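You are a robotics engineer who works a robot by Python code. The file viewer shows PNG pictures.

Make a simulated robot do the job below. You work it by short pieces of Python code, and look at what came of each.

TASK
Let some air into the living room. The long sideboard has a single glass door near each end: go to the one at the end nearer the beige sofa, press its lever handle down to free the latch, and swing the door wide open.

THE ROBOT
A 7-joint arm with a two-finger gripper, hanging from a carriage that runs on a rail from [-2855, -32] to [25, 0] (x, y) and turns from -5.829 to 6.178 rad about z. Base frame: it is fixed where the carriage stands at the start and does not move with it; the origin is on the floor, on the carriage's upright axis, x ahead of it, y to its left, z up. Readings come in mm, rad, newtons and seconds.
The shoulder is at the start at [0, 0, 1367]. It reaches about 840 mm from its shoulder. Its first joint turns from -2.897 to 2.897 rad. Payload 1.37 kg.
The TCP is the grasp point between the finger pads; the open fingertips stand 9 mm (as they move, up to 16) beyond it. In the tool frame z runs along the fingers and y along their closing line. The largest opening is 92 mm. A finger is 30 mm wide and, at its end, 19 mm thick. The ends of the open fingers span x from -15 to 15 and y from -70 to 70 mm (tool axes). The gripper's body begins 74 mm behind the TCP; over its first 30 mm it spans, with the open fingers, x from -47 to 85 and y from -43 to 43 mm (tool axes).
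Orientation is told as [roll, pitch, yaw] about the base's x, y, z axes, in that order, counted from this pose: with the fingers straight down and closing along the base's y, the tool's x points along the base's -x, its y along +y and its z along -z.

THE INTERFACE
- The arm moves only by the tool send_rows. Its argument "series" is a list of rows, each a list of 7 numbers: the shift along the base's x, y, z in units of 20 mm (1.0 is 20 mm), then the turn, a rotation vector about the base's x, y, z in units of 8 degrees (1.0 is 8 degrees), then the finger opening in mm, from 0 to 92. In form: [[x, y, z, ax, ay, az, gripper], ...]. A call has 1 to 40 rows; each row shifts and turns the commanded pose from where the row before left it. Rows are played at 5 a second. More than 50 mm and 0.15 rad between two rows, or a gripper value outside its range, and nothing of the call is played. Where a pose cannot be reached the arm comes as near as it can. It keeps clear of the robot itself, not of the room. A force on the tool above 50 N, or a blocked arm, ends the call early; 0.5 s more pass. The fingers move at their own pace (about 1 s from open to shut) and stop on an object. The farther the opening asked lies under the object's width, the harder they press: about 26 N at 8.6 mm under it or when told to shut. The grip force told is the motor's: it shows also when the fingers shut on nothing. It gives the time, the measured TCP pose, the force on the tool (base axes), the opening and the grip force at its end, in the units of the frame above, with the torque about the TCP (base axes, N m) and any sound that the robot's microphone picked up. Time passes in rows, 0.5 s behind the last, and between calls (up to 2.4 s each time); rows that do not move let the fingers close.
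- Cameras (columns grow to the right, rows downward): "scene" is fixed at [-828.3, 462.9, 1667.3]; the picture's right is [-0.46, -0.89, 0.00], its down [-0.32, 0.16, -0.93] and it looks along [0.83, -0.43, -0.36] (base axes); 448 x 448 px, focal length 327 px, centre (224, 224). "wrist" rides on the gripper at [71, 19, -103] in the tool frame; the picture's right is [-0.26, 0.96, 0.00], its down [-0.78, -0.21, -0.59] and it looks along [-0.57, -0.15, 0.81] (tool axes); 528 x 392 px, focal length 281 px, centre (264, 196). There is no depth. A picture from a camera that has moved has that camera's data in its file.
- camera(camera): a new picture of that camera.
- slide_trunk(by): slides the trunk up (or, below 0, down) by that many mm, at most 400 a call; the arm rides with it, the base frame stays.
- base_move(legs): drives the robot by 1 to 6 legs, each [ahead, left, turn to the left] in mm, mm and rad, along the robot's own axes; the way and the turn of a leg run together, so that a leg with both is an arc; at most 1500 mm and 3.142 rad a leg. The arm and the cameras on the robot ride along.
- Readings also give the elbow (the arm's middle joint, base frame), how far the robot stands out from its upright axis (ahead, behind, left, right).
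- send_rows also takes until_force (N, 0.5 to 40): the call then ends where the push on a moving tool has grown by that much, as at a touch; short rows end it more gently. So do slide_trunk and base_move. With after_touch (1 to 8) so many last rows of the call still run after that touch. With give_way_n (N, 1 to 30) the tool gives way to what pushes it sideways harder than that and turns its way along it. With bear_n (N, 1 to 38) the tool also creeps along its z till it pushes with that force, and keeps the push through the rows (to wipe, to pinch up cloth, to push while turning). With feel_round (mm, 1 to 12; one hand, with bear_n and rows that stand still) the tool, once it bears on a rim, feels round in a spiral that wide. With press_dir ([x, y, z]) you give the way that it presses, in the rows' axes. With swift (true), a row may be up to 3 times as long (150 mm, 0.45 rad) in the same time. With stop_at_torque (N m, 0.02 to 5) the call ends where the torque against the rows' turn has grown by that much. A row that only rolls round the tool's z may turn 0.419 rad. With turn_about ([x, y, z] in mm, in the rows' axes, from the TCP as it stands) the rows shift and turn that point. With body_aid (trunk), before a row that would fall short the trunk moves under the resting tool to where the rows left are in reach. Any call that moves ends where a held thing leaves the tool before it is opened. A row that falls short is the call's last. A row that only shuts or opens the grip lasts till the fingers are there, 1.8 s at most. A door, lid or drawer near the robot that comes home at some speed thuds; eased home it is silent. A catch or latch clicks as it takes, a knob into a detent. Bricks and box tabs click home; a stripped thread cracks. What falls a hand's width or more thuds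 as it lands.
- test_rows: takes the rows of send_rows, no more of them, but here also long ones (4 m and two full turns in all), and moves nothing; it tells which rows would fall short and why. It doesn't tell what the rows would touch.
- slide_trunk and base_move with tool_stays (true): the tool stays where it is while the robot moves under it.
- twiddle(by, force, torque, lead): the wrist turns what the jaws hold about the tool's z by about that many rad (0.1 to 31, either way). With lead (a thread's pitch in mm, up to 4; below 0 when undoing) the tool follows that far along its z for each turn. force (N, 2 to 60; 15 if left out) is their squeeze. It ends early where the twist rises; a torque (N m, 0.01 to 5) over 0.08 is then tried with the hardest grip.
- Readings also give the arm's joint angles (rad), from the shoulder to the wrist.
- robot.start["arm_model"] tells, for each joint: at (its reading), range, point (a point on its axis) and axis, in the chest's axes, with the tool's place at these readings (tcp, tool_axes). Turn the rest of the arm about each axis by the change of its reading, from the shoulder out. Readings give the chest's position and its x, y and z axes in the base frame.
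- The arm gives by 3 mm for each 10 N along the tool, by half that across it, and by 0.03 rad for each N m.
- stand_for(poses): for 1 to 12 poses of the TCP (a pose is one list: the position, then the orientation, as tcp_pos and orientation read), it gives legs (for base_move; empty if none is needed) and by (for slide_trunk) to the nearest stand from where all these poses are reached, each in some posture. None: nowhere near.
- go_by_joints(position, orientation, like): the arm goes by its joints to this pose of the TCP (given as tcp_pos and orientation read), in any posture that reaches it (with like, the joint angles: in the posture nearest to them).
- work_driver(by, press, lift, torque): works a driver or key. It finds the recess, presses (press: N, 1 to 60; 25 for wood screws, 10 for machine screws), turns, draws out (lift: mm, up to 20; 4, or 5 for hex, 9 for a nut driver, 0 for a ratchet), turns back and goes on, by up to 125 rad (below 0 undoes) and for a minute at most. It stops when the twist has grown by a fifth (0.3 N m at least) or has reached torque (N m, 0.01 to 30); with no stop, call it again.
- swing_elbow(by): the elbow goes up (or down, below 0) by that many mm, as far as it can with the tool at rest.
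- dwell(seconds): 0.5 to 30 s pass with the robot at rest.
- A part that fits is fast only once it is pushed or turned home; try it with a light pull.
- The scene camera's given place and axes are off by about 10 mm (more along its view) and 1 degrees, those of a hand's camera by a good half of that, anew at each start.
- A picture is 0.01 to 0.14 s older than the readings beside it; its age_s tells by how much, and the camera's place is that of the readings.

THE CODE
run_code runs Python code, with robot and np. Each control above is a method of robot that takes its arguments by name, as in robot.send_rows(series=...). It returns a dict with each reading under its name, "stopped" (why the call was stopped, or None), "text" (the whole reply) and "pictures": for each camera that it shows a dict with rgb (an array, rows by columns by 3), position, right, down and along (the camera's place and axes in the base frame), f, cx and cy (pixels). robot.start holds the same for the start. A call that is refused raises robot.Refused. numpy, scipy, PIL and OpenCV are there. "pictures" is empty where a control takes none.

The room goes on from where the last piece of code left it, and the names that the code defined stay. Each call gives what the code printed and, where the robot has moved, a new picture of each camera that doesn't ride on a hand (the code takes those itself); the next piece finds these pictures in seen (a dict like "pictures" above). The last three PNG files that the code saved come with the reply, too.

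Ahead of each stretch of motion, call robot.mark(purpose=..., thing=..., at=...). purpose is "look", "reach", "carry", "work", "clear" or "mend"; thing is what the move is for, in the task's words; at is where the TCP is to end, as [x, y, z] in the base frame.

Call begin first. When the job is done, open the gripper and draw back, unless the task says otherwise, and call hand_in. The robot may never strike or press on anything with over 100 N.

Request:
begin()

```text
The code runs in /workdir/runs/start0.
t: 0.0
tcp_pos: [252.9, 249.2, 1000.1]
orientation: [-0.001, 0.001, 0.001]
force: [0.4, 0.1, -0.6]
moment: [-0.01, 0.0, -0.02]
width: 91.6
gripper_force: 0.0
joint angles: [-0.944, -0.387, 1.126, 1.271, 0.0, -2.009, 0.944]
elbow: [40.1, 59.1, 1132.1]
trunk travel left (down, up): [-406.0, 254.0]
robot x, y, heading: [4.9, 0.3, 0.002]
stands out: [316.0, 114.0, 335.0, 132.0]
chest position: [-0.8, -0.6, 1368.2]
chest axes: [[1.0, 0.0, 0.0], [0.0, 1.0, 0.0], [0.0, 0.0, 1.0]]
at 0 s; pictures: scene
```

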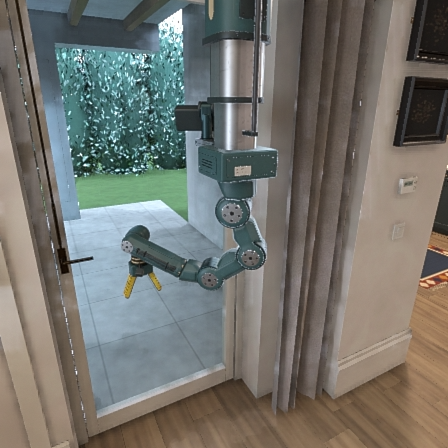

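```python
import numpy as np, cv2
from PIL import Image
print({k:v for k,v in robot.start.items() if k not in('pictures',)})
s=robot.camera(camera='scene'); w=robot.camera(camera='wrist')
print(s['text']); print(w['text'])
S=s['pictures']['scene']; W=w['pictures']['wrist']
for P in (S,W): print({k:v for k,v in P.items() if k!='rgb'})
Image.fromarray(S['rgb']).resize((1344,1344),Image.LANCZOS).save('s.png')
Image.fromarray(W['rgb']).resize((1056,784),Image.LANCZOS).save('w.png')
```

```text
{'stopped': None, 'text': 't: 0.0\ntcp_pos: [252.9, 249.2, 1000.1]\norientation: [-0.001, 0.001, 0.001]\nforce: [0.4, 0.1, -0.6]\nmoment: [-0.01, 0.0, -0.02]\nwidth: 91.6\ngripper_force: 0.0\njoint angles: [-0.944, -0.387, 1.126, 1.271, 0.0, -2.009, 0.944]\nelbow: [40.1, 59.1, 1132.1]\ntrunk travel left (down, up): [-406.0, 254.0]\nrobot x, y, heading: [4.9, 0.3, 0.002]\nstands out: [316.0, 114.0, 335.0, 132.0]\nchest position: [-0.8, -0.6, 1368.2]\nchest axes: [[1.0, 0.0, 0.0], [0.0, 1.0, 0.0], [0.0, 0.0, 1.0]]', 't': 0.0, 'tcp_pos': [252.9, 249.2, 1000.1], 'orientation': [-0.001, 0.001, 0.001], 'force': [0.4, 0.1, -0.6], 'moment': [-0.01, 0.0, -0.02], 'width': 91.6, 'gripper_force': 0.0, 'joint angles': [-0.944, -0.387, 1.126, 1.271, 0.0, -2.009, 0.944], 'elbow': [40.1, 59.1, 1132.1], 'trunk travel left (down, up)': [-406.0, 254.0], 'robot x, y, heading': [4.9, 0.3, 0.002], 'stands out': [316.0, 114.0, 335.0, 132.0], 'chest position': [-0.8, -0.6, 1368.2], 'chest axes': [[1.0, 0.0, 0.0], [0.0, 1.0, 0.0], [0.0, 0.0, 1.0]], 'arm_model': {'at': [-0.94457, -0.38781, 1.12591, 1.27077, -0.00017, -2.00905, 0.94457], 'range': [[-2.86234, 2.86234], [-1.15192, 2.16421], [-0.45379, 1.65806], [0.03491, 2.56563], [-2.86234, 2.86234], [-2.00713, 2.00713], [-3.00197, 3.00197]], 'point': [[0.0, 0.0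, 98.3], [0.0, 0.0, 0.0], [-34.5, -47.8, -144.3], [42.1, 58.2, -236.0], [100.3, 138.7, -228.2], [254.3, 248.6, -144.2], [254.3, 248.6, -214.2]], 'axis': [[0.0, 0.0, -1.0], [0.8103, -0.5861, 0.0], [0.8103, -0.5861, 0.0], [0.8103, -0.5861, 0.0], [0.5307, 0.7337, 0.4243], [0.8102, -0.5861, 0.0001], [0.0001, 0.0, -1.0]], 'slides': [False, False, False, False, False, False, False], 'tcp': [254.4, 248.6, -367.1], 'tool_axes': [[-1.0, 0.0001, -0.0001], [0.0001, 1.0, 0.0], [0.0001, 0.0, -1.0]]}}
taken
taken
{'position': array([-828.3,  462.9, 1667.3]), 'right': array([-0.4568, -0.8896,  0.    ]), 'down': array([-0.3172,  0.1629, -0.9343]), 'along': array([ 0.8311, -0.4267, -0.3566]), 'f': 327.4, 'cx': 224.0, 'cy': 224.0, 'age_s': 0.125}
{'position': array([ 182.8,  268.8, 1102.6]), 'right': array([2.618e-01, 9.651e-01, 3.000e-04]), 'down': array([ 0.78  , -0.2117,  0.5888]), 'along': array([ 0.5683, -0.1539, -0.8082]), 'f': 280.9, 'cx': 264.0, 'cy': 196.0, 'age_s': 0.025}
at 0 s; pictures: s.png, w.png
```

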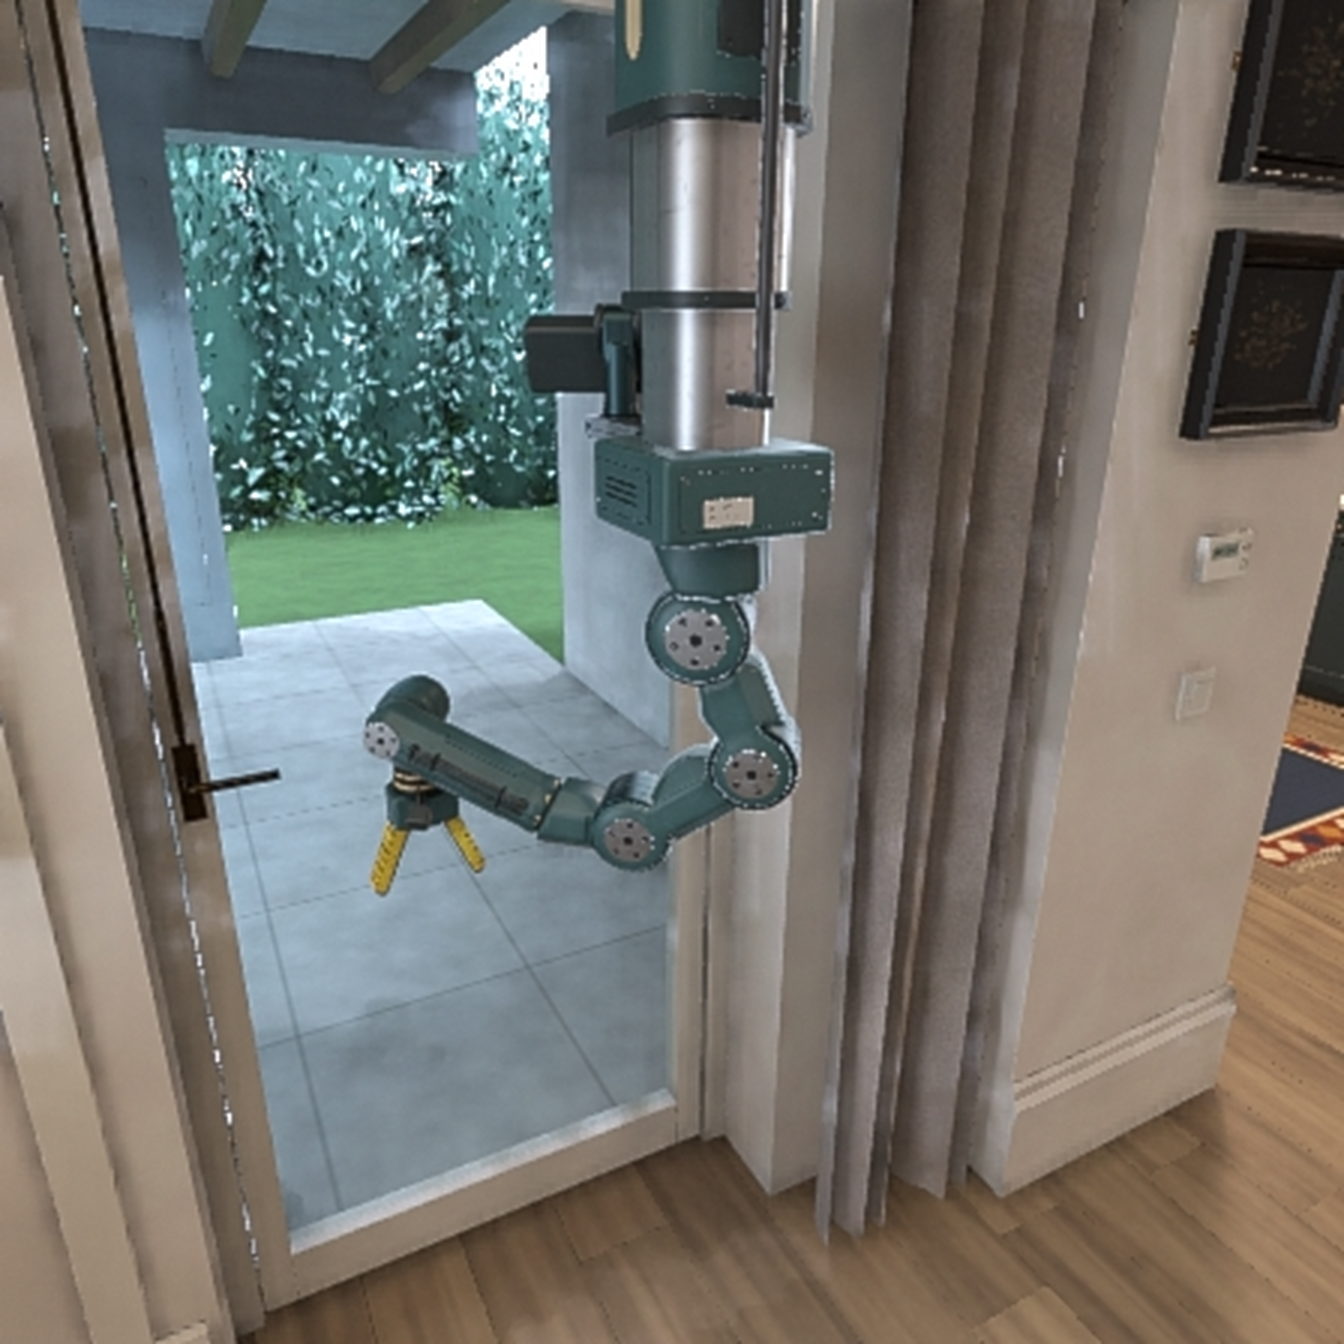

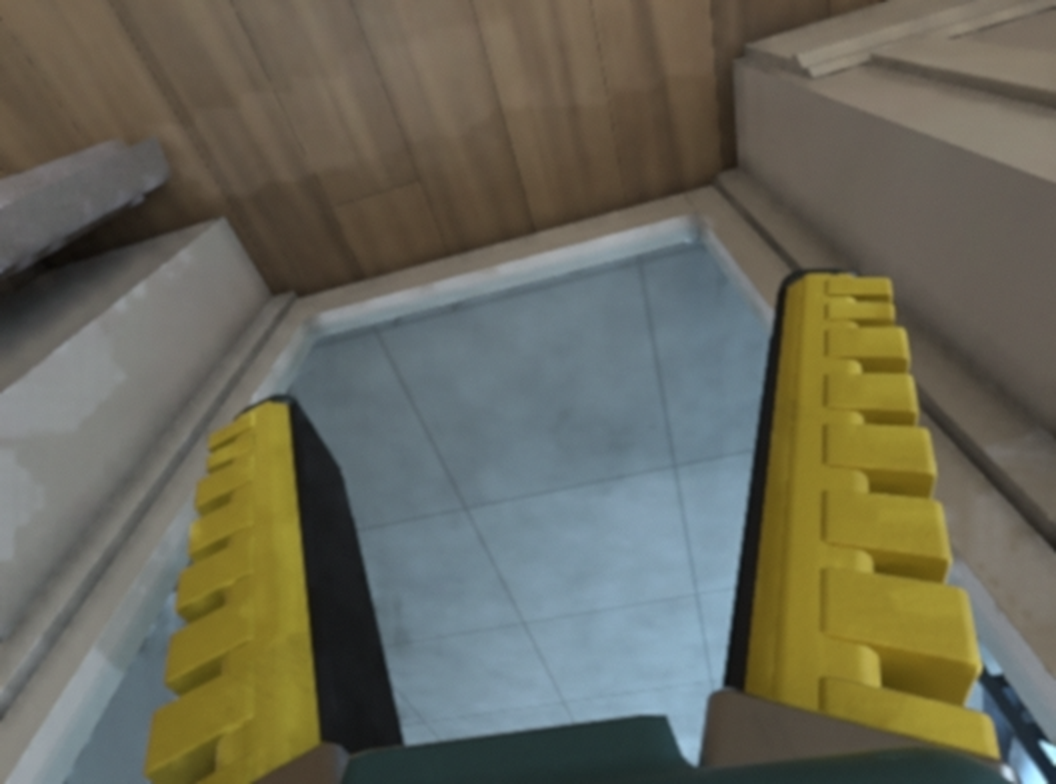

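```python
def ray(P,u,v):
    d=P['along']+P['right']*(u-P['cx'])/P['f']+P['down']*(v-P['cy'])/P['f']
    return np.array(P['position'],float),d/np.linalg.norm(d)
def hit(P,u,v,ax,val):
    o,d=ray(P,u,v); return o+d*(val-o[ax])/d[ax]
def proj(P,X):
    d=np.array(X,float)-P['position']; z=d@P['along']
    return np.array([P['cx']+P['f']*(d@P['right'])/z,P['cy']+P['f']*(d@P['down'])/z])
def tri(*rays):
    A=np.zeros((3,3));b=np.zeros(3)
    for o,d in rays:
        M=np.eye(3)-np.outer(d,d);A+=M;b+=M@o
    X=np.linalg.solve(A,b)
    return X,[np.linalg.norm(np.cross(X-o,d)) for o,d in rays]
np.set_printoptions(precision=3,suppress=True)
for n,(u,v) in dict(doorBL=(268,1310),doorBR=(700,1137),frameR=(724,1135),recessR=(772,1195),curt=(825,1243),curt2=(880,1228),wall=(1003,1197),wall2=(1215,1085),frameL=(240,1335)).items():
    print(n,hit(S,u/3,v/3,2,0))
for n,(u,v) in dict(doorL=(714,184),doorR=(298,297),frameR=(272,293),recessR=(224,218),frameL=(738,167),recessL=(735,62),curt=(165,160)).items():
    print('w',n,hit(W,u/2,v/2,2,0))
Image.fromarray(S['rgb'][225:295,40:110]).resize((1050,1050),Image.BICUBIC).save('s.png')
Image.fromarray(S['rgb'][200:420,190:330]).resize((840,1320),Image.BICUBIC).save('s2.png')
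Image.fromarray(W['rgb'][292:392,428:528]).resize((1000,1000),Image.BICUBIC).save('w.png')
```

```text
doorBL [578.5   540.816   0.   ]
doorBR [ 565.578 -319.573    0.   ]
frameR [ 546.907 -367.608    0.   ]
recessR [ 373.605 -377.552    0.   ]
curt [ 238.211 -409.103    0.   ]
curt2 [ 216.354 -521.636    0.   ]
wall [ 160.419 -782.557    0.   ]
wall2 [  162.09  -1428.094     0.   ]
frameL [552.971 588.77    0.   ]
w doorL [576.292 530.996   0.   ]
w doorR [ 582.629 -354.479    0.   ]
w frameR [ 559.425 -403.776    0.   ]
w recessR [ 388.752 -410.712    0.   ]
w frameL [556.464 576.837   0.   ]
w recessL [380.199 580.343   0.   ]
w curt [ 263.574 -454.769    0.   ]
at 0 s; pictures: s.png, s2.png, w.png
```

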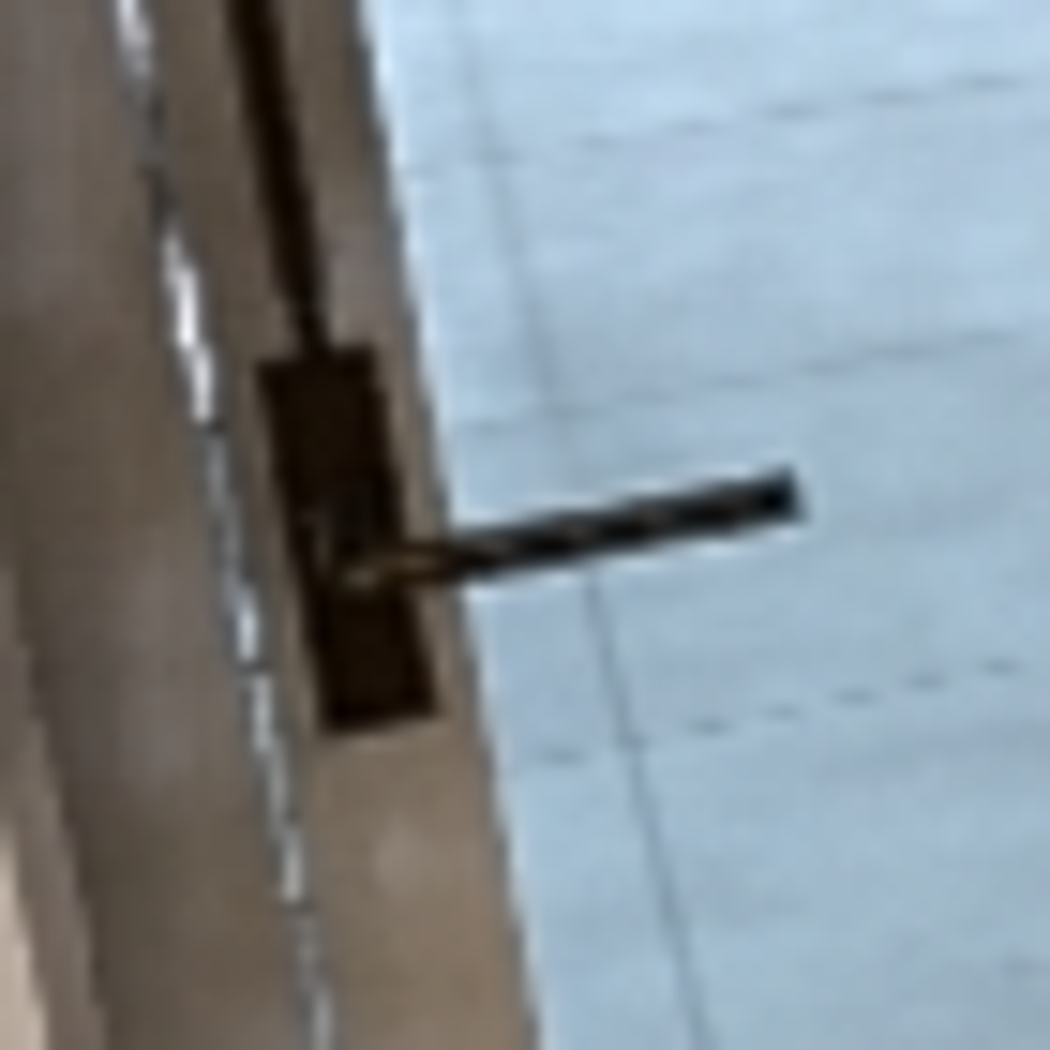

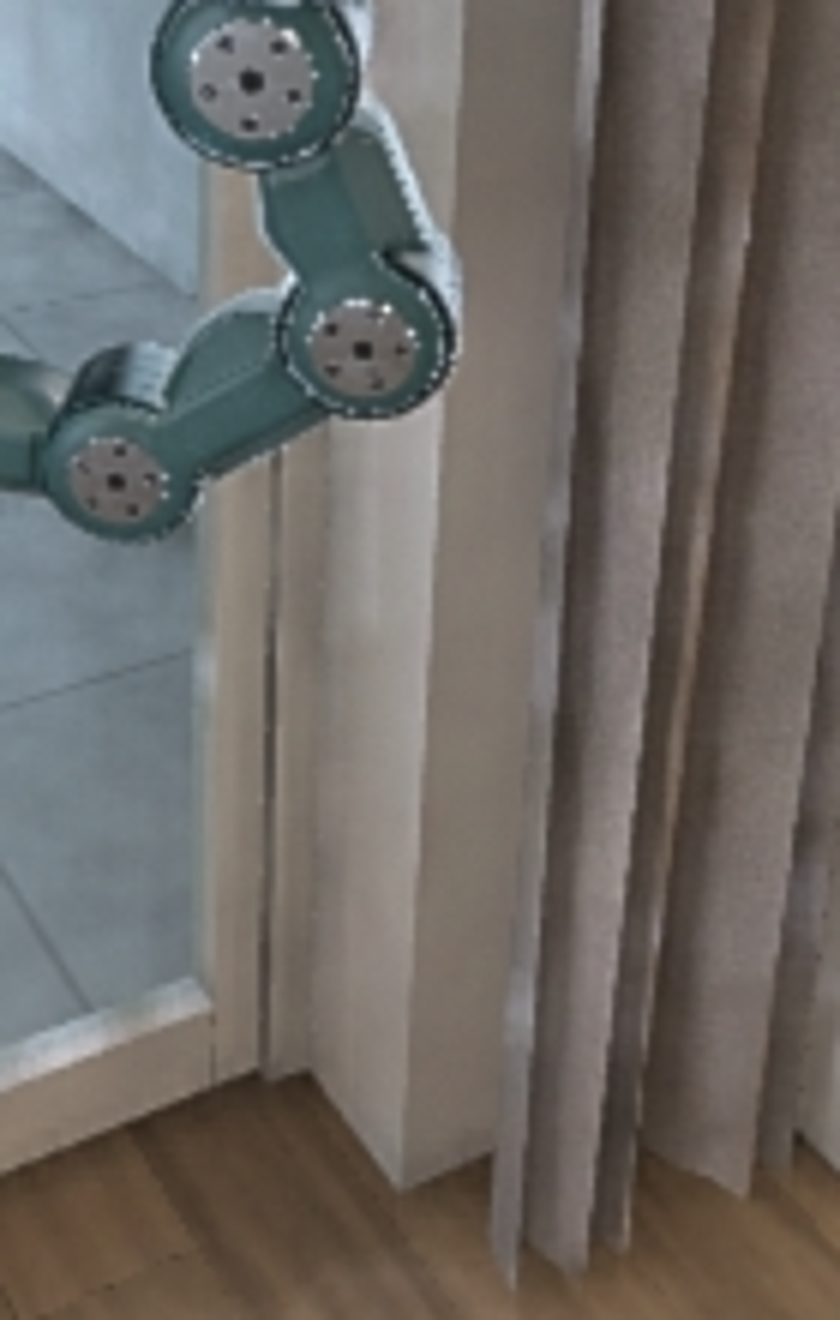

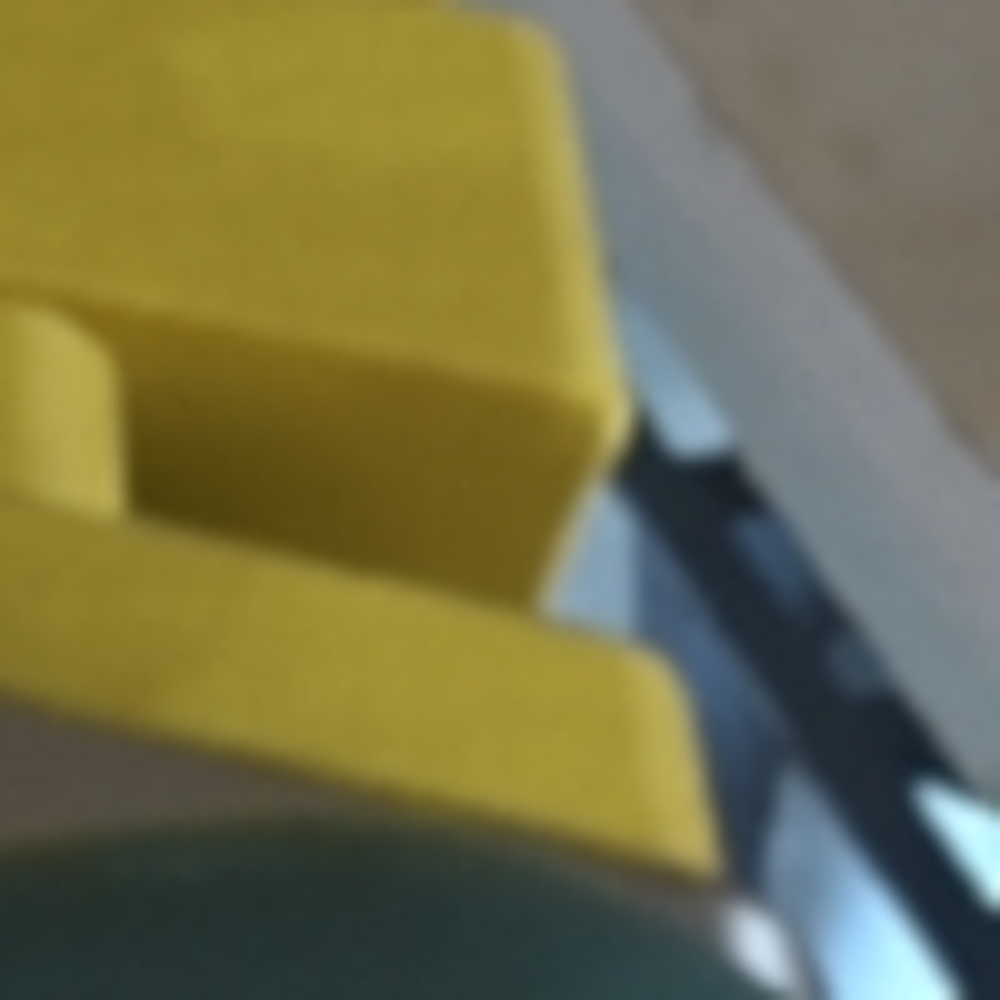

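```python
def c(u,v): return 40+u/15,225+v/15
for n,p,xs in [('plateTL',(258,368),[560,570]),('plateTR',(372,345),[560]),('plateBL',(328,735),[560]),('plateBR',(438,712),[560]),('root',(345,575),[500,515,530]),('tip',(797,493),[500,515,530])]:
    for x in xs: print(n,hit(S,*c(*p),0,x))
print(proj(S,[252.9,249.2,1000])*3,proj(S,[252.9,249.2+58,991])*3,proj(S,[252.9,249.2-58,991])*3, proj(S,[0,0,1368])*3)
im=(np.clip((S['rgb'][235:285,50:100]/255.)**0.5,0,1)*255).astype(np.uint8)
Image.fromarray(im).resize((1000,1000),Image.BICUBIC).save('s.png')
```

```text
plateTL [ 560.     515.311 1093.503]
plateTL [ 570.     515.688 1089.37 ]
plateTR [ 560.     486.912 1094.321]
plateBL [560.    516.184 980.238]
plateBR [560.    487.931 980.304]
root [ 500.     502.495 1055.319]
root [ 515.     502.942 1048.408]
root [ 530.     503.389 1041.497]
tip [ 500.     389.417 1053.518]
tip [ 515.     388.587 1046.587]
tip [ 530.     387.758 1039.655]
[428.968 868.555] [382.613 886.606] [474.739 863.366] [705.076 614.109]
at 0 s; pictures: s.png
```

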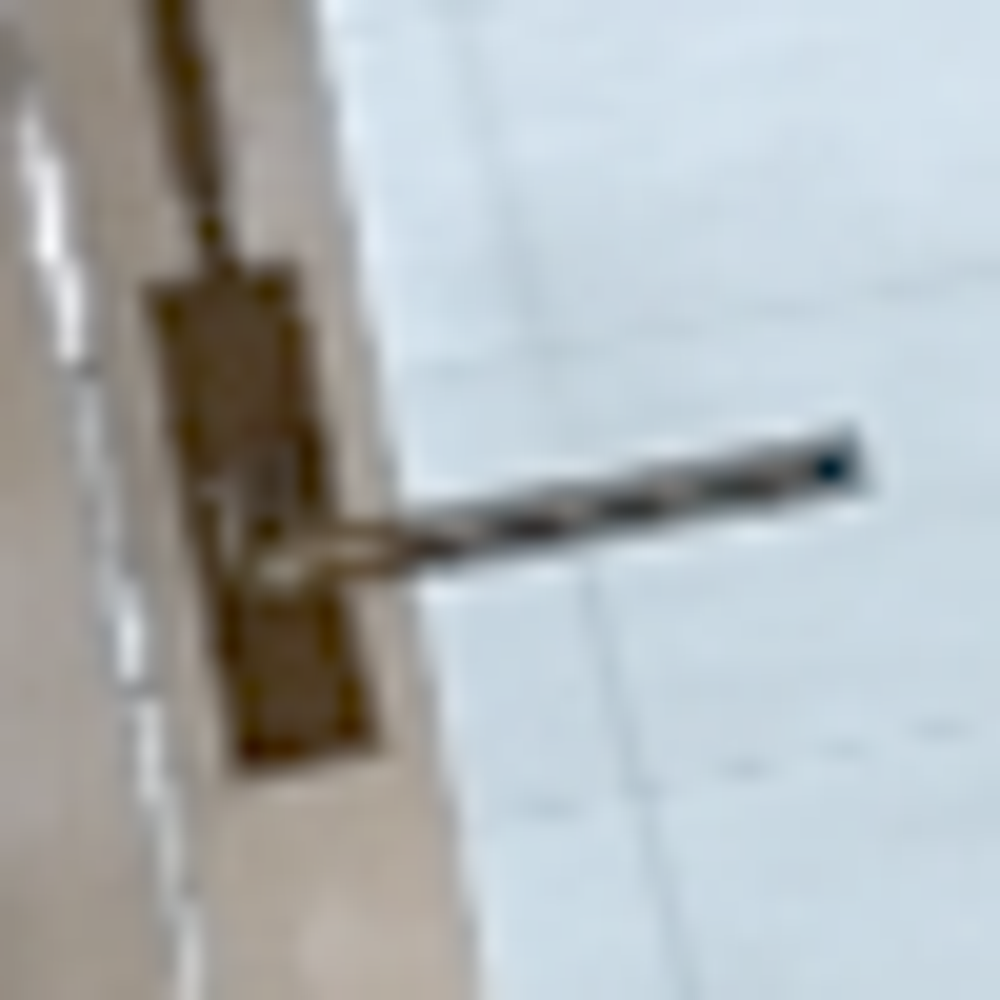

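```python
from scipy.spatial.transform import Rotation as Rot
from scipy.optimize import least_squares
M=robot.start['arm_model']
q0=np.array(M['at']);PT=np.array(M['point']);AX=np.array(M['axis']);AX/=np.linalg.norm(AX,axis=1)[:,None];RG=np.array(M['range'])
T0=np.diag([-1.,1,-1])
def rv(v): return cv2.Rodrigues(np.array(v,float))[0]
def Rx(a): return rv([np.radians(a),0,0])
def Ry(a): return rv([0,np.radians(a),0])
def Rz(a): return rv([0,0,np.radians(a)])
def fk(q):
    R=np.eye(3);t=np.zeros(3);pts=[];axs=[]
    for i in range(7):
        pts.append(R@PT[i]+t);axs.append(R@AX[i])
        Ri=rv(AX[i]*(q[i]-q0[i]));t=t+R@(PT[i]-Ri@PT[i]);R=R@Ri
    return R@np.array(M['tcp'])+t,R@T0,np.array(pts),np.array(axs)
def ik(p,R,qi,m=0.06):
    mid=RG.mean(1);hw=(RG[:,1]-RG[:,0])/2
    def f(q):
        a,B,_,_=fk(q)
        return np.r_[(a-p),300*Rot.from_matrix(B@R.T).as_rotvec(),0.5*(q-qi),1.0*((q-mid)/hw)**3]
    r=least_squares(f,np.clip(qi,RG[:,0]+m+1e-3,RG[:,1]-m-1e-3),bounds=(RG[:,0]+m,RG[:,1]-m),max_nfev=60)
    return r.x,np.linalg.norm(r.fun[:6])
H=np.array([575.,-345,0]);G=np.array([525.,430,1045])
def clearance(q,sh,phi):
    a,B,pts,axs=fk(q)
    e=pts[4]+axs[4]*((pts[5]-pts[4])@axs[4])
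    ch=[pts[1],pts[2],pts[3],pts[4],e,pts[5],pts[6]]
    P=np.vstack([np.linspace(ch[i],ch[i+1],8) for i in range(6)])+sh
    L=(P-H)@Rz(phi)
    dx=np.maximum(np.maximum(-L[:,0],L[:,0]-50),0);dy=np.maximum(L[:,1]-885,0)
    return np.hypot(dx,dy).min()
def sim(pitch,yaw,roll,slip,zs,c1,verbose=False):
    Rg=Rz(yaw)@Ry(pitch)@Rx(roll)@Ry(-90)@T0
    q=q0.copy();sh=np.array([0,0,zs]);p0=np.array([253,249,1000.-1368+zs]);d=Rot.from_matrix(Rg@T0.T).as_rotvec()
    for t in np.linspace(0,1,8): q,e=ik(p0+(G-p0)*t-sh,rv(d*t)@T0,q)
    out=[]
    for phi,cx in [(0,0),(15,0),(30,0),(30,c1/3),(30,2*c1/3),(30,c1),(45,c1),(55,c1),(65,c1),(70,c1),(75,c1),(80,c1),(85,c1)]:
        sh=np.array([cx,0,zs]);q,e=ik(H+Rz(phi)@(G-H)-sh,Rz(phi-slip*max(0,phi-30)/55)@Rg,q)
        out.append('%d:%.0f/%.0f'%(phi,e,clearance(q,sh,phi)))
        if verbose: print(phi,cx,q,round(e))
    print((pitch,yaw,roll,slip,zs,c1),' '.join(out))
for roll in (90,-90):
    for pitch,slip in ((0,0),(0,45),(30,0),(50,0)):
        for zs in (1368,1250):
            sim(pitch,0,roll,slip,zs,-560)
sim(0,0,90,45,1250,-560,True);sim(0,0,-90,45,1250,-560,True)
```

```text
(0, 0, 90, 0, 1368, -560) 0:86/214 15:48/201 30:60/193 30:32/198 30:22/205 30:21/219 45:0/203 55:0/203 65:0/203 70:20/192 75:49/157 80:89/124 85:136/99
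(0, 0, 90, 0, 1250, -560) 0:32/209 15:0/203 30:0/203 30:0/203 30:0/203 30:0/203 45:0/203 55:0/203 65:0/203 70:16/194 75:71/151 80:123/111 85:173/78
(0, 0, 90, 45, 1368, -560) 0:86/214 15:48/201 30:60/193 30:32/198 30:22/205 30:21/219 45:0/199 55:0/193 65:0/184 70:0/179 75:0/172 80:0/159 85:0/143
(0, 0, 90, 45, 1250, -560) 0:32/209 15:0/203 30:0/203 30:0/203 30:0/203 30:0/203 45:0/199 55:0/193 65:0/184 70:0/179 75:0/172 80:0/161 85:0/142
(30, 0, 90, 0, 1368, -560) 0:0/182 15:0/182 30:0/182 30:0/182 30:0/182 30:0/182 45:0/182 55:0/182 65:0/182 70:0/162 75:26/115 80:3/76 85:46/37
(30, 0, 90, 0, 1250, -560) 0:0/182 15:0/182 30:0/182 30:0/182 30:0/182 30:0/182 45:0/182 55:0/182 65:0/182 70:38/156 75:69/110 80:110/66 85:73/31
(50, 0, 90, 0, 1368, -560) 0:0/148 15:0/148 30:0/148 30:0/148 30:0/148 30:27/177 45:105/68 55:147/92 65:139/162 70:116/129 75:84/88 80:44/49 85:0/13
(50, 0, 90, 0, 1250, -560) 0:0/148 15:0/148 30:0/148 30:0/148 30:0/148 30:11/160 45:121/50 55:166/71 65:160/154 70:138/125 75:105/86 80:65/46 85:23/12
(0, 0, -90, 0, 1368, -560) 0:7/206 15:105/167 30:183/171 30:168/128 30:114/138 30:75/220 45:0/203 55:0/203 65:0/203 70:20/192 75:49/157 80:89/124 85:136/99
(0, 0, -90, 0, 1250, -560) 0:0/203 15:0/203 30:0/203 30:0/203 30:0/203 30:0/203 45:0/203 55:0/203 65:0/203 70:16/194 75:71/151 80:123/111 85:173/78
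(0, 0, -90, 45, 1368, -560) 0:7/206 15:105/167 30:183/171 30:168/128 30:114/138 30:75/220 45:0/199 55:0/193 65:0/184 70:0/179 75:0/172 80:0/159 85:0/143
(0, 0, -90, 45, 1250, -560) 0:0/203 15:0/203 30:0/203 30:0/203 30:0/203 30:0/203 45:0/199 55:0/193 65:0/184 70:0/179 75:0/172 80:0/161 85:0/142
(30, 0, -90, 0, 1368, -560) 0:0/182 15:0/182 30:0/182 30:0/182 30:0/182 30:0/182 45:0/182 55:0/182 65:0/182 70:30/156 75:88/103 80:141/60 85:189/23
(30, 0, -90, 0, 1250, -560) 0:0/182 15:0/182 30:0/182 30:0/182 30:0/182 30:0/182 45:0/182 55:0/182 65:0/182 70:38/156 75:88/104 80:141/60 85:189/26
(50, 0, -90, 0, 1368, -560) 0:0/148 15:0/148 30:0/148 30:0/148 30:0/148 30:28/177 45:105/68 55:147/86 65:169/85 70:68/115 75:104/68 80:148/21 85:194/0
(50, 0, -90, 0, 1250, -560) 0:0/148 15:0/148 30:0/148 30:0/148 30:0/148 30:11/160 45:121/50 55:166/71 65:170/113 70:172/99 75:178/50 80:193/14 85:211/4
0 0 [-0.964  0.764 -0.221  1.117 -1.426 -0.941  2.942] 32
15 0 [-1.277  0.114  0.037  1.68  -1.412 -1.036  2.838] 0
30 0 [-1.842 -0.442  0.134  2.123 -1.508 -1.326  2.889] 0
30 -186.66666666666666 [-1.056 -0.324  0.161  2.026 -1.116 -0.601  2.607] 0
30 -373.3333333333333 [-0.676  0.082  0.23   1.599 -0.431 -0.372  1.976] 0
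30 -560 [-0.458  0.761  0.062  0.906  0.395 -0.171  1.181] 0
45 -560 [-0.269 -0.003  0.3    1.805  0.552 -0.603  1.102] 0
55 -560 [ 0.121 -0.322  0.447  2.045  1.003 -0.904  0.8  ] 0
65 -560 [ 0.668 -0.346  0.527  1.998  1.415 -1.352  0.625] 0
70 -560 [ 0.886 -0.24   0.539  1.868  1.552 -1.543  0.598] 0
75 -560 [ 1.042 -0.059  0.497  1.702  1.645 -1.687  0.574] 0
80 -560 [ 1.145  0.175  0.409  1.496  1.698 -1.794  0.524] 0
85 -560 [ 1.207  0.463  0.283  1.221  1.704 -1.878  0.418] 0
(0, 0, 90, 45, 1250, -560) 0:32/209 15:0/203 30:0/203 30:0/203 30:0/203 30:0/203 45:0/199 55:0/193 65:0/184 70:0/179 75:0/172 80:0/161 85:0/142
0 0 [-0.951  0.664  0.146  0.674 -1.633 -0.954  0.106] 0
15 0 [-1.273 -0.059  0.371  1.48  -1.434 -1.026 -0.26 ] 0
30 0 [-1.84  -0.547  0.314  2.023 -1.514 -1.323 -0.226] 0
30 -186.66666666666666 [-1.049 -0.415  0.322  1.931 -1.143 -0.584 -0.5  ] 0
30 -373.3333333333333 [-0.673 -0.021  0.436  1.459 -0.466 -0.337 -1.127] 0
30 -560 [-0.457  0.75   0.087  0.889  0.404 -0.17  -1.969] 0
45 -560 [-0.269  0.004  0.286  1.812  0.551 -0.605 -2.039] 0
55 -560 [ 0.121 -0.29   0.391  2.077  0.997 -0.908 -2.332] 0
65 -560 [ 0.667 -0.29   0.428  2.059  1.411 -1.354 -2.498] 0
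70 -560 [ 0.886 -0.157  0.386  1.966  1.551 -1.543 -2.517] 0
75 -560 [ 1.043  0.049  0.282  1.842  1.65  -1.685 -2.534] 0
80 -560 [ 1.146  0.286  0.175  1.651  1.705 -1.791 -2.586] 0
85 -560 [ 1.208  0.545  0.097  1.35   1.712 -1.876 -2.7  ] 0
(0, 0, -90, 45, 1250, -560) 0:0/203 15:0/203 30:0/203 30:0/203 30:0/203 30:0/203 45:0/199 55:0/193 65:0/184 70:0/179 75:0/172 80:0/161 85:0/142
at 0 s; pictures: none, as the robot has not moved
```

```python
for y in (0,40,80,120): print(y,hit(S,525/3,350/3,1,y),hit(S,608/3,125/3,1,y))
for zs in (1230,1200): sim(0,0,-90,40,zs,-540,True)
def state(r):
    global last,P,Rc
    last=r;P=np.array(r['tcp_pos']);Rc=Rot.from_euler('xyz',r['orientation']).as_matrix()@T0
def rows_from(poses,grips):
    out=[]
    for (p0,R0),(p1,R1),g in zip(poses[:-1],poses[1:],grips):
        out.append([*map(float,(np.array(p1)-p0)/20),*map(float,np.degrees(Rot.from_matrix(R1@R0.T).as_rotvec())/8),float(g)])
    return out
def ease(n,k=0.6):
    t=np.linspace(0,1,n+1);return (1-k)*t+k*(3*t*t-2*t**3)
def line(p0,R0,p1,R1,n,g0,g1):
    d=Rot.from_matrix(R1@R0.T).as_rotvec();ts=ease(n)
    return rows_from([(p0+(np.array(p1)-p0)*t,rv(d*t)@R0) for t in ts],[g0+(g1-g0)*t for t in ts[1:]])
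state(robot.start)
Rg=Rx(-90)@Ry(-90)@T0
print(Rg)
q=q0.copy();sh=np.array([0,0,1228]);p0=P-[0,0,140];d=Rot.from_matrix(Rg@T0.T).as_rotvec()
for t in np.linspace(0,1,9):
    q,e=ik(p0+(np.array([400,425,1045])-p0)*t-sh,rv(d*t)@T0,q,0.0);print(q,round(e),fk(q)[2][5]+sh)
```

```text
0 [ 510.458    0.    1600.188] [ 216.997    0.    1832.251]
40 [ 394.773   40.    1605.987] [ 126.671   40.    1817.998]
80 [ 279.089   80.    1611.787] [  36.345   80.    1803.744]
120 [ 163.404  120.    1617.586] [ -53.981  120.    1789.49 ]
0 0 [-0.956  0.649  0.189  0.705 -1.59  -0.956  0.034] 0
15 0 [-1.279 -0.06   0.415  1.497 -1.4   -1.041 -0.328] 0
30 0 [-1.845 -0.554  0.368  2.045 -1.498 -1.332 -0.298] 0
30 -180.0 [-1.087 -0.44   0.385  1.962 -1.089 -0.647 -0.58 ] 0
30 -360.0 [-0.697 -0.051  0.463  1.539 -0.442 -0.416 -1.162] 0
30 -540 [-0.481  0.62   0.207  0.973  0.184 -0.234 -1.75 ] 0
45 -540 [-0.271 -0.077  0.379  1.865  0.539 -0.669 -2.01 ] 0
55 -540 [ 0.159 -0.365  0.489  2.11   1.033 -0.991 -2.314] 0
65 -540 [ 0.732 -0.324  0.513  2.062  1.477 -1.455 -2.456] 0
70 -540 [ 0.946 -0.164  0.453  1.96   1.626 -1.64  -2.462] 0
75 -540 [ 1.092  0.068  0.321  1.833  1.73  -1.776 -2.473] 0
80 -540 [ 1.185  0.325  0.185  1.642  1.784 -1.883 -2.526] 0
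85 -540 [ 1.235  0.726 -0.213  1.532  1.783 -1.947 -2.624] 7
(0, 0, -90, 40, 1230, -540) 0:0/203 15:0/203 30:0/203 30:0/203 30:0/203 30:0/203 45:0/200 55:0/195 65:0/188 70:0/184 75:0/178 80:0/154 85:7/132
0 0 [-0.963  0.637  0.254  0.734 -1.533 -0.964 -0.066] 0
15 0 [-1.286 -0.059  0.489  1.511 -1.354 -1.065 -0.426] 0
30 0 [-1.852 -0.558  0.458  2.068 -1.475 -1.348 -0.408] 0
30 -180.0 [-1.109 -0.454  0.489  1.982 -0.994 -0.72  -0.713] 0
30 -360.0 [-0.702 -0.047  0.526  1.571 -0.372 -0.51  -1.242] 0
30 -540 [-0.482  0.613  0.267  0.992  0.139 -0.304 -1.704] 0
45 -540 [-0.275 -0.078  0.458  1.863  0.488 -0.735 -1.946] 0
55 -540 [ 0.15  -0.374  0.582  2.109  0.98  -1.03  -2.226] 0
65 -540 [ 0.729 -0.337  0.609  2.063  1.466 -1.462 -2.372] 0
70 -540 [ 0.947 -0.175  0.546  1.957  1.633 -1.636 -2.382] 0
75 -540 [ 1.095  0.063  0.403  1.836  1.748 -1.765 -2.393] 0
80 -540 [ 1.188  0.333  0.234  1.665  1.811 -1.867 -2.444] 0
85 -540 [ 1.241  0.755 -0.204  1.57   1.82  -1.947 -2.542] 3
(0, 0, -90, 40, 1200, -540) 0:0/203 15:0/203 30:0/203 30:0/203 30:0/203 30:0/203 45:0/200 55:0/195 65:0/188 70:0/184 75:0/178 80:0/155 85:3/134
[[-0.  0.  1.]
 [-1.  0. -0.]
 [-0. -1. -0.]]
[-0.949 -0.473  1.287  1.136 -0.    -1.95   0.949] 0 [ 252.8    249.2   1082.996]
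[-1.063 -0.34   1.317  0.938 -0.226 -1.95   0.831] 0 [ 235.35   301.934 1101.032]
[-1.15  -0.201  1.296  0.766 -0.445 -1.921  0.701] 0 [ 215.285  347.506 1109.289]
[-1.212 -0.076  1.231  0.642 -0.655 -1.866  0.568] 0 [ 195.222  384.308 1108.781]
[-1.251  0.029  1.126  0.587 -0.857 -1.791  0.43 ] 0 [ 177.784  411.329 1101.117]
[-1.268  0.105  0.999  0.593 -1.049 -1.691  0.291] 0 [ 165.412  428.226 1088.394]
[-1.262  0.154  0.876  0.636 -1.228 -1.558  0.157] 0 [ 160.201  435.345 1073.054]
[-1.233  0.178  0.773  0.692 -1.393 -1.388  0.036] 0 [ 163.76   433.699 1057.718]
[-1.179  0.185  0.693  0.752 -1.546 -1.18  -0.065] 0 [ 177.1    424.896 1045.006]
at 0 s; pictures: none, as the robot has not moved
```

```python
robot.mark(purpose='reach',thing='lever handle of the glass door',at=[400,428,1045])
r=robot.slide_trunk(by=-140);state(r);print(r['text'])
rows=line(P,Rc,[400,428,1045],Rg,20,92,60)
t=robot.test_rows(series=rows);print(t)
```

```text
t: 2.3
tcp_pos: [253.8, 248.3, 861.5]
orientation: [-0.001, 0.001, 0.001]
force: [0.6, 0.8, -0.4]
moment: [0.05, 0.02, 0.01]
width: 91.6
gripper_force: 0.0
joint angles: [-0.944, -0.384, 1.117, 1.281, 0.0, -2.012, 0.944]
elbow: [41.1, 56.3, 990.3]
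trunk travel left (down, up): [-266.0, 394.0]
robot x, y, heading: [4.9, 0.3, 0.002]
stands out: [316.0, 114.0, 335.0, 132.0]
chest position: [-0.9, -0.2, 1228.4]
chest axes: [[1.0, 0.0, 0.0], [0.0, 1.0, 0.0], [0.0, 0.0, 1.0]]
{'stopped': None, 'text': 'every row is in reach', 'every row is in reach': '', 'pictures': {}}
at 2 s; pictures: scene
```

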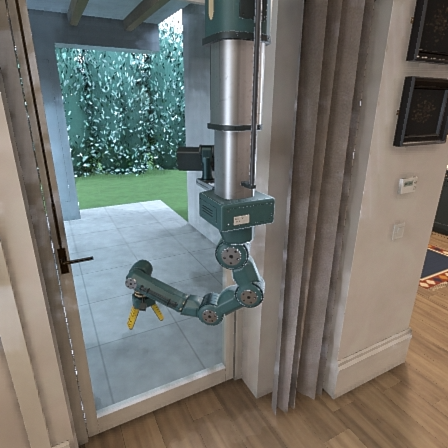

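```python
W1=robot.camera(camera='wrist')['pictures']['wrist']
r=robot.send_rows(series=rows);state(r);print(r['text'])
def wr(name='w.png'):
    Wn=robot.camera(camera='wrist')['pictures']['wrist']
    Image.fromarray(Wn['rgb']).resize((1584,1176),Image.BICUBIC).save(name);return Wn
def sc(name='s.png'):
    Sn=robot.camera(camera='scene')['pictures']['scene']
    Image.fromarray(Sn['rgb']).resize((1344,1344),Image.BICUBIC).save(name);return Sn
W2=wr();S2=sc()
print({k:v for k,v in W2.items() if k!='rgb'})
```

```text
t: 6.9
tcp_pos: [400.8, 429.0, 1044.2]
orientation: [-1.571, 0.002, 1.571]
force: [-0.2, 0.7, -0.6]
moment: [0.0, -0.02, -0.02]
width: 61.2
gripper_force: 1.4
joint angles: [-1.176, 0.129, 0.922, 0.496, -1.58, -1.178, 0.023]
elbow: [65.4, 160.1, 1025.1]
joints allow a turn about the tool's z of: [3.142, -3.142]
trunk travel left (down, up): [-266.0, 394.0]
robot x, y, heading: [4.9, 0.3, 0.002]
stands out: [417.0, 94.0, 476.0, 130.0]
chest position: [-0.9, -0.2, 1228.5]
chest axes: [[1.0, 0.0, 0.0], [0.0, 1.0, 0.0], [0.0, 0.0, 1.0]]
{'position': array([ 297.8,  357.7, 1025.7]), 'right': array([ 0.001,  0.26 , -0.966]), 'down': array([-0.589,  0.781,  0.209]), 'along': array([0.808, 0.568, 0.153]), 'f': 280.9, 'cx': 264.0, 'cy': 196.0, 'age_s': 0.029}
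at 7 s; pictures: scene, w.png, s.png
```

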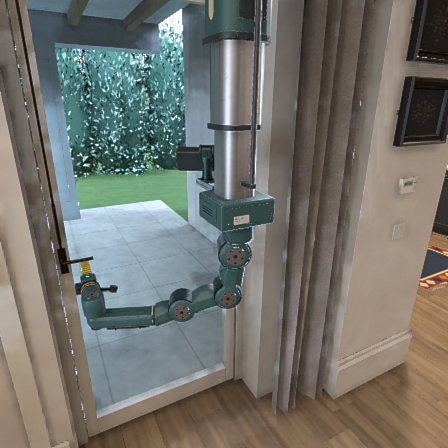

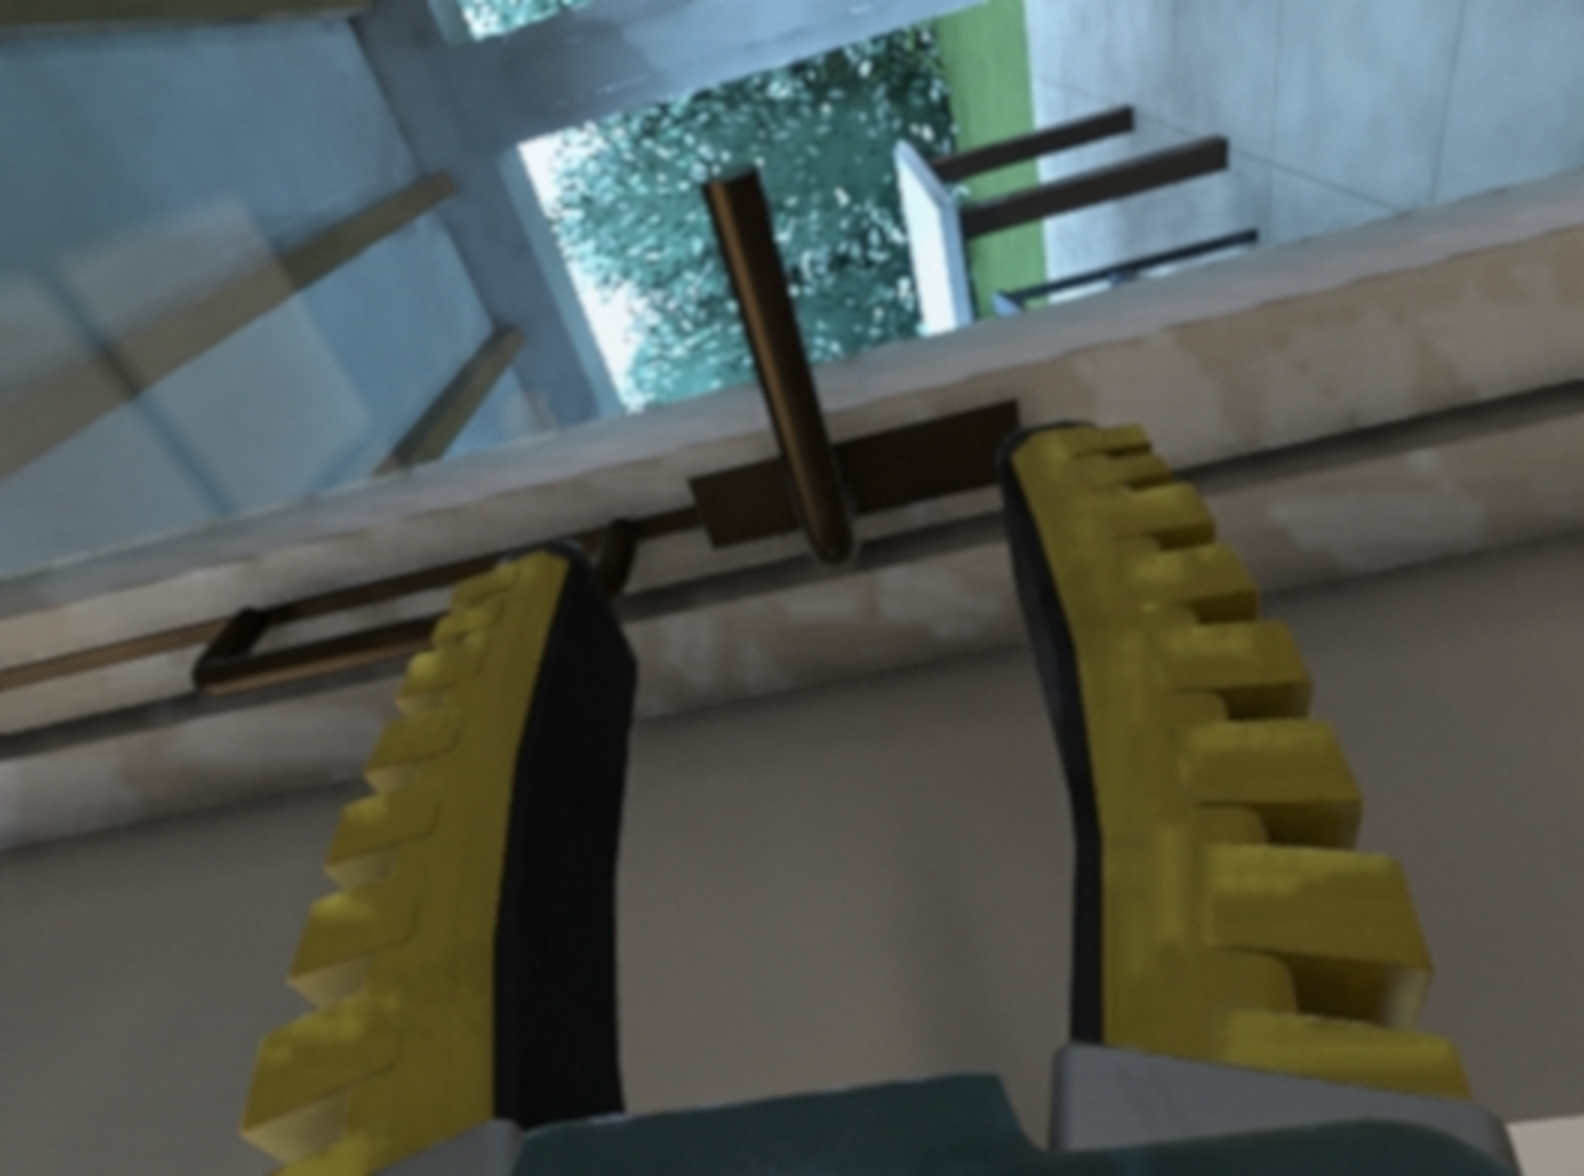

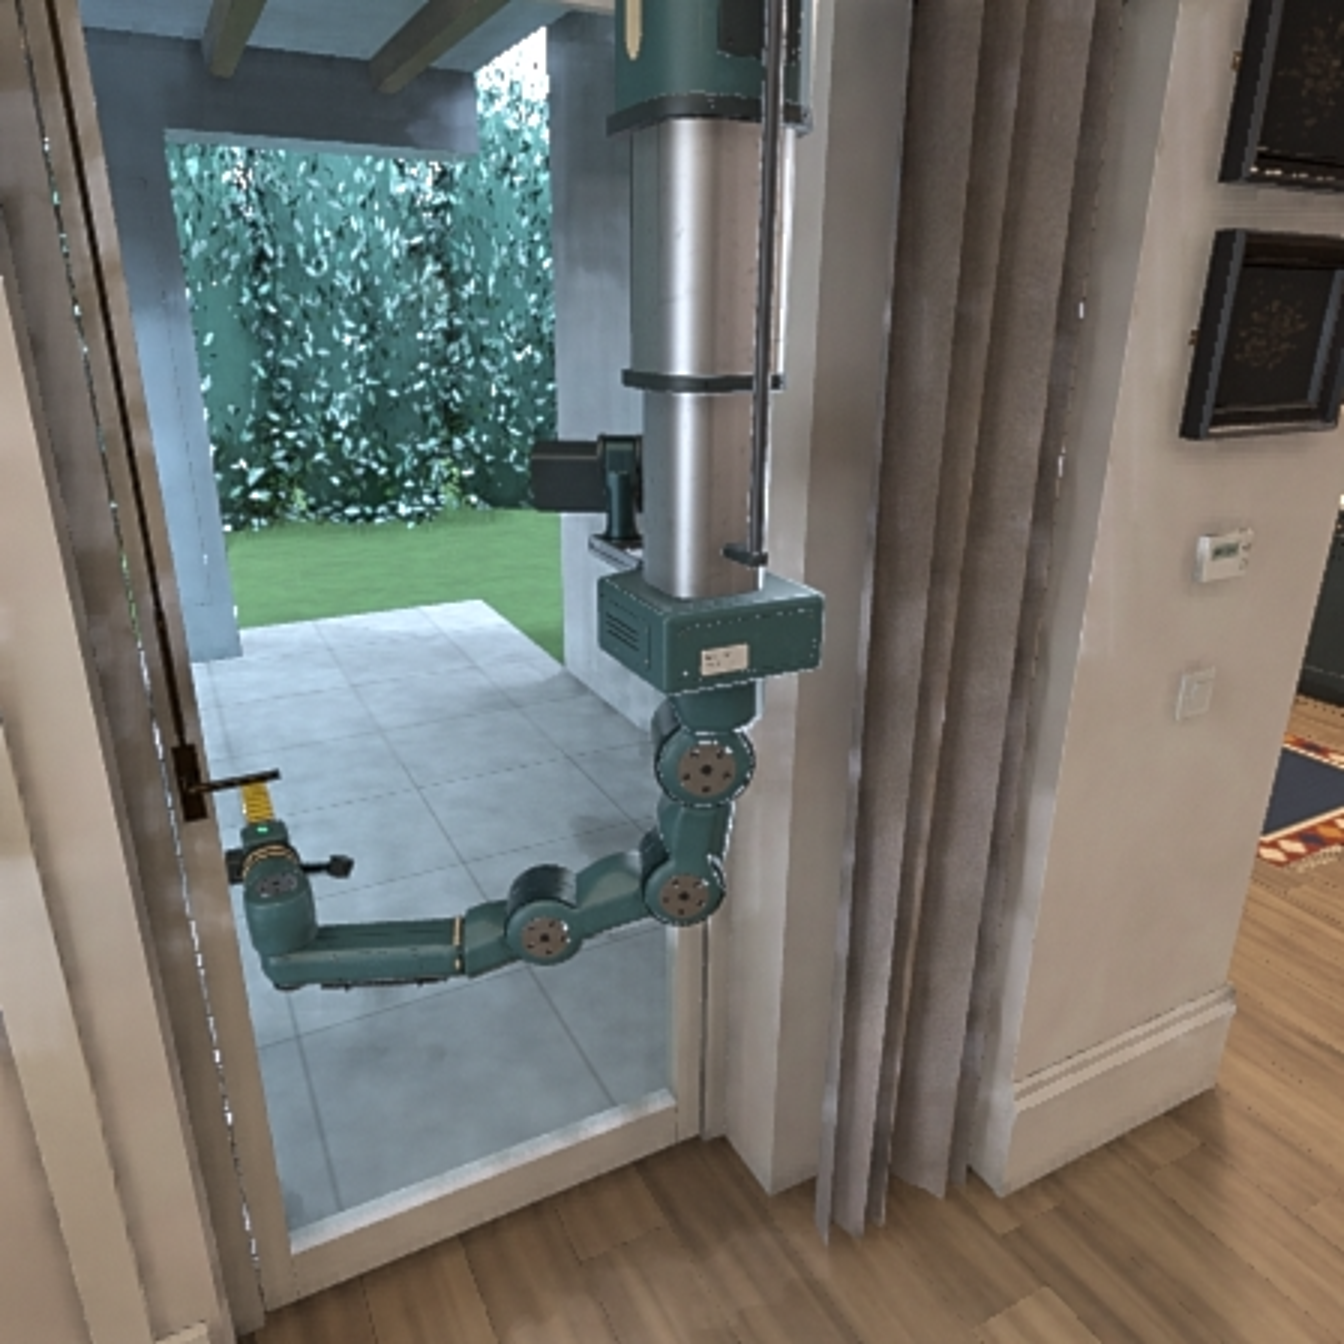

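```python
pairs={'tip':((797,493),(730,178)),'root':((345,572),(832,545)),'pTL':((258,368),(716,548)),'pTR':((372,345),(692,481)),'pBR':((438,712),(1017,402))}
for n,(a,b) in pairs.items():
    print(n,*tri(ray(S,*c(*a)),ray(W2,b[0]/3,b[1]/3)), [hit(W2,b[0]/3,b[1]/3,0,x) for x in ((520,535) if n in('tip','root') else (570,580))])
Image.fromarray(W1['rgb']).resize((1584,1176),Image.BICUBIC).save('w1.png')
im=(np.clip((W2['rgb'][40:210,190:360]/255.)**0.6,0,1)*255).astype(np.uint8)
Image.fromarray(im).resize((1190,1190),Image.BICUBIC).save('w.png')
```

```text
tip [ 508.117  389.588 1049.506] [np.float64(0.6673698081437196), np.float64(0.6673698081436269)] [array([ 520.   ,  392.059, 1050.619]), array([ 535.   ,  394.379, 1052.301])]
root [ 517.879  501.485 1049.763] [np.float64(2.147419364693538), np.float64(2.1474193646934676)] [array([ 520.   ,  501.006, 1051.402]), array([ 535.   ,  510.68 , 1053.137])]
pTL [ 554.877  514.529 1096.191] [np.float64(0.7841196401048828), np.float64(0.7841196401047951)] [array([ 570.   ,  522.999, 1100.781]), array([ 580.   ,  529.072, 1103.539])]
pTR [ 556.288  486.462 1096.169] [np.float64(0.4821519330319481), np.float64(0.4821519330318739)] [array([ 570.   ,  492.827, 1100.155]), array([ 580.   ,  497.791, 1102.891])]
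pBR [557.041 487.16  983.034] [np.float64(1.3368553216099133), np.float64(1.3368553216100418)] [array([570.   , 492.621, 982.049]), array([580.   , 497.578, 980.445])]
at 7 s; pictures: w1.png, w.png
```

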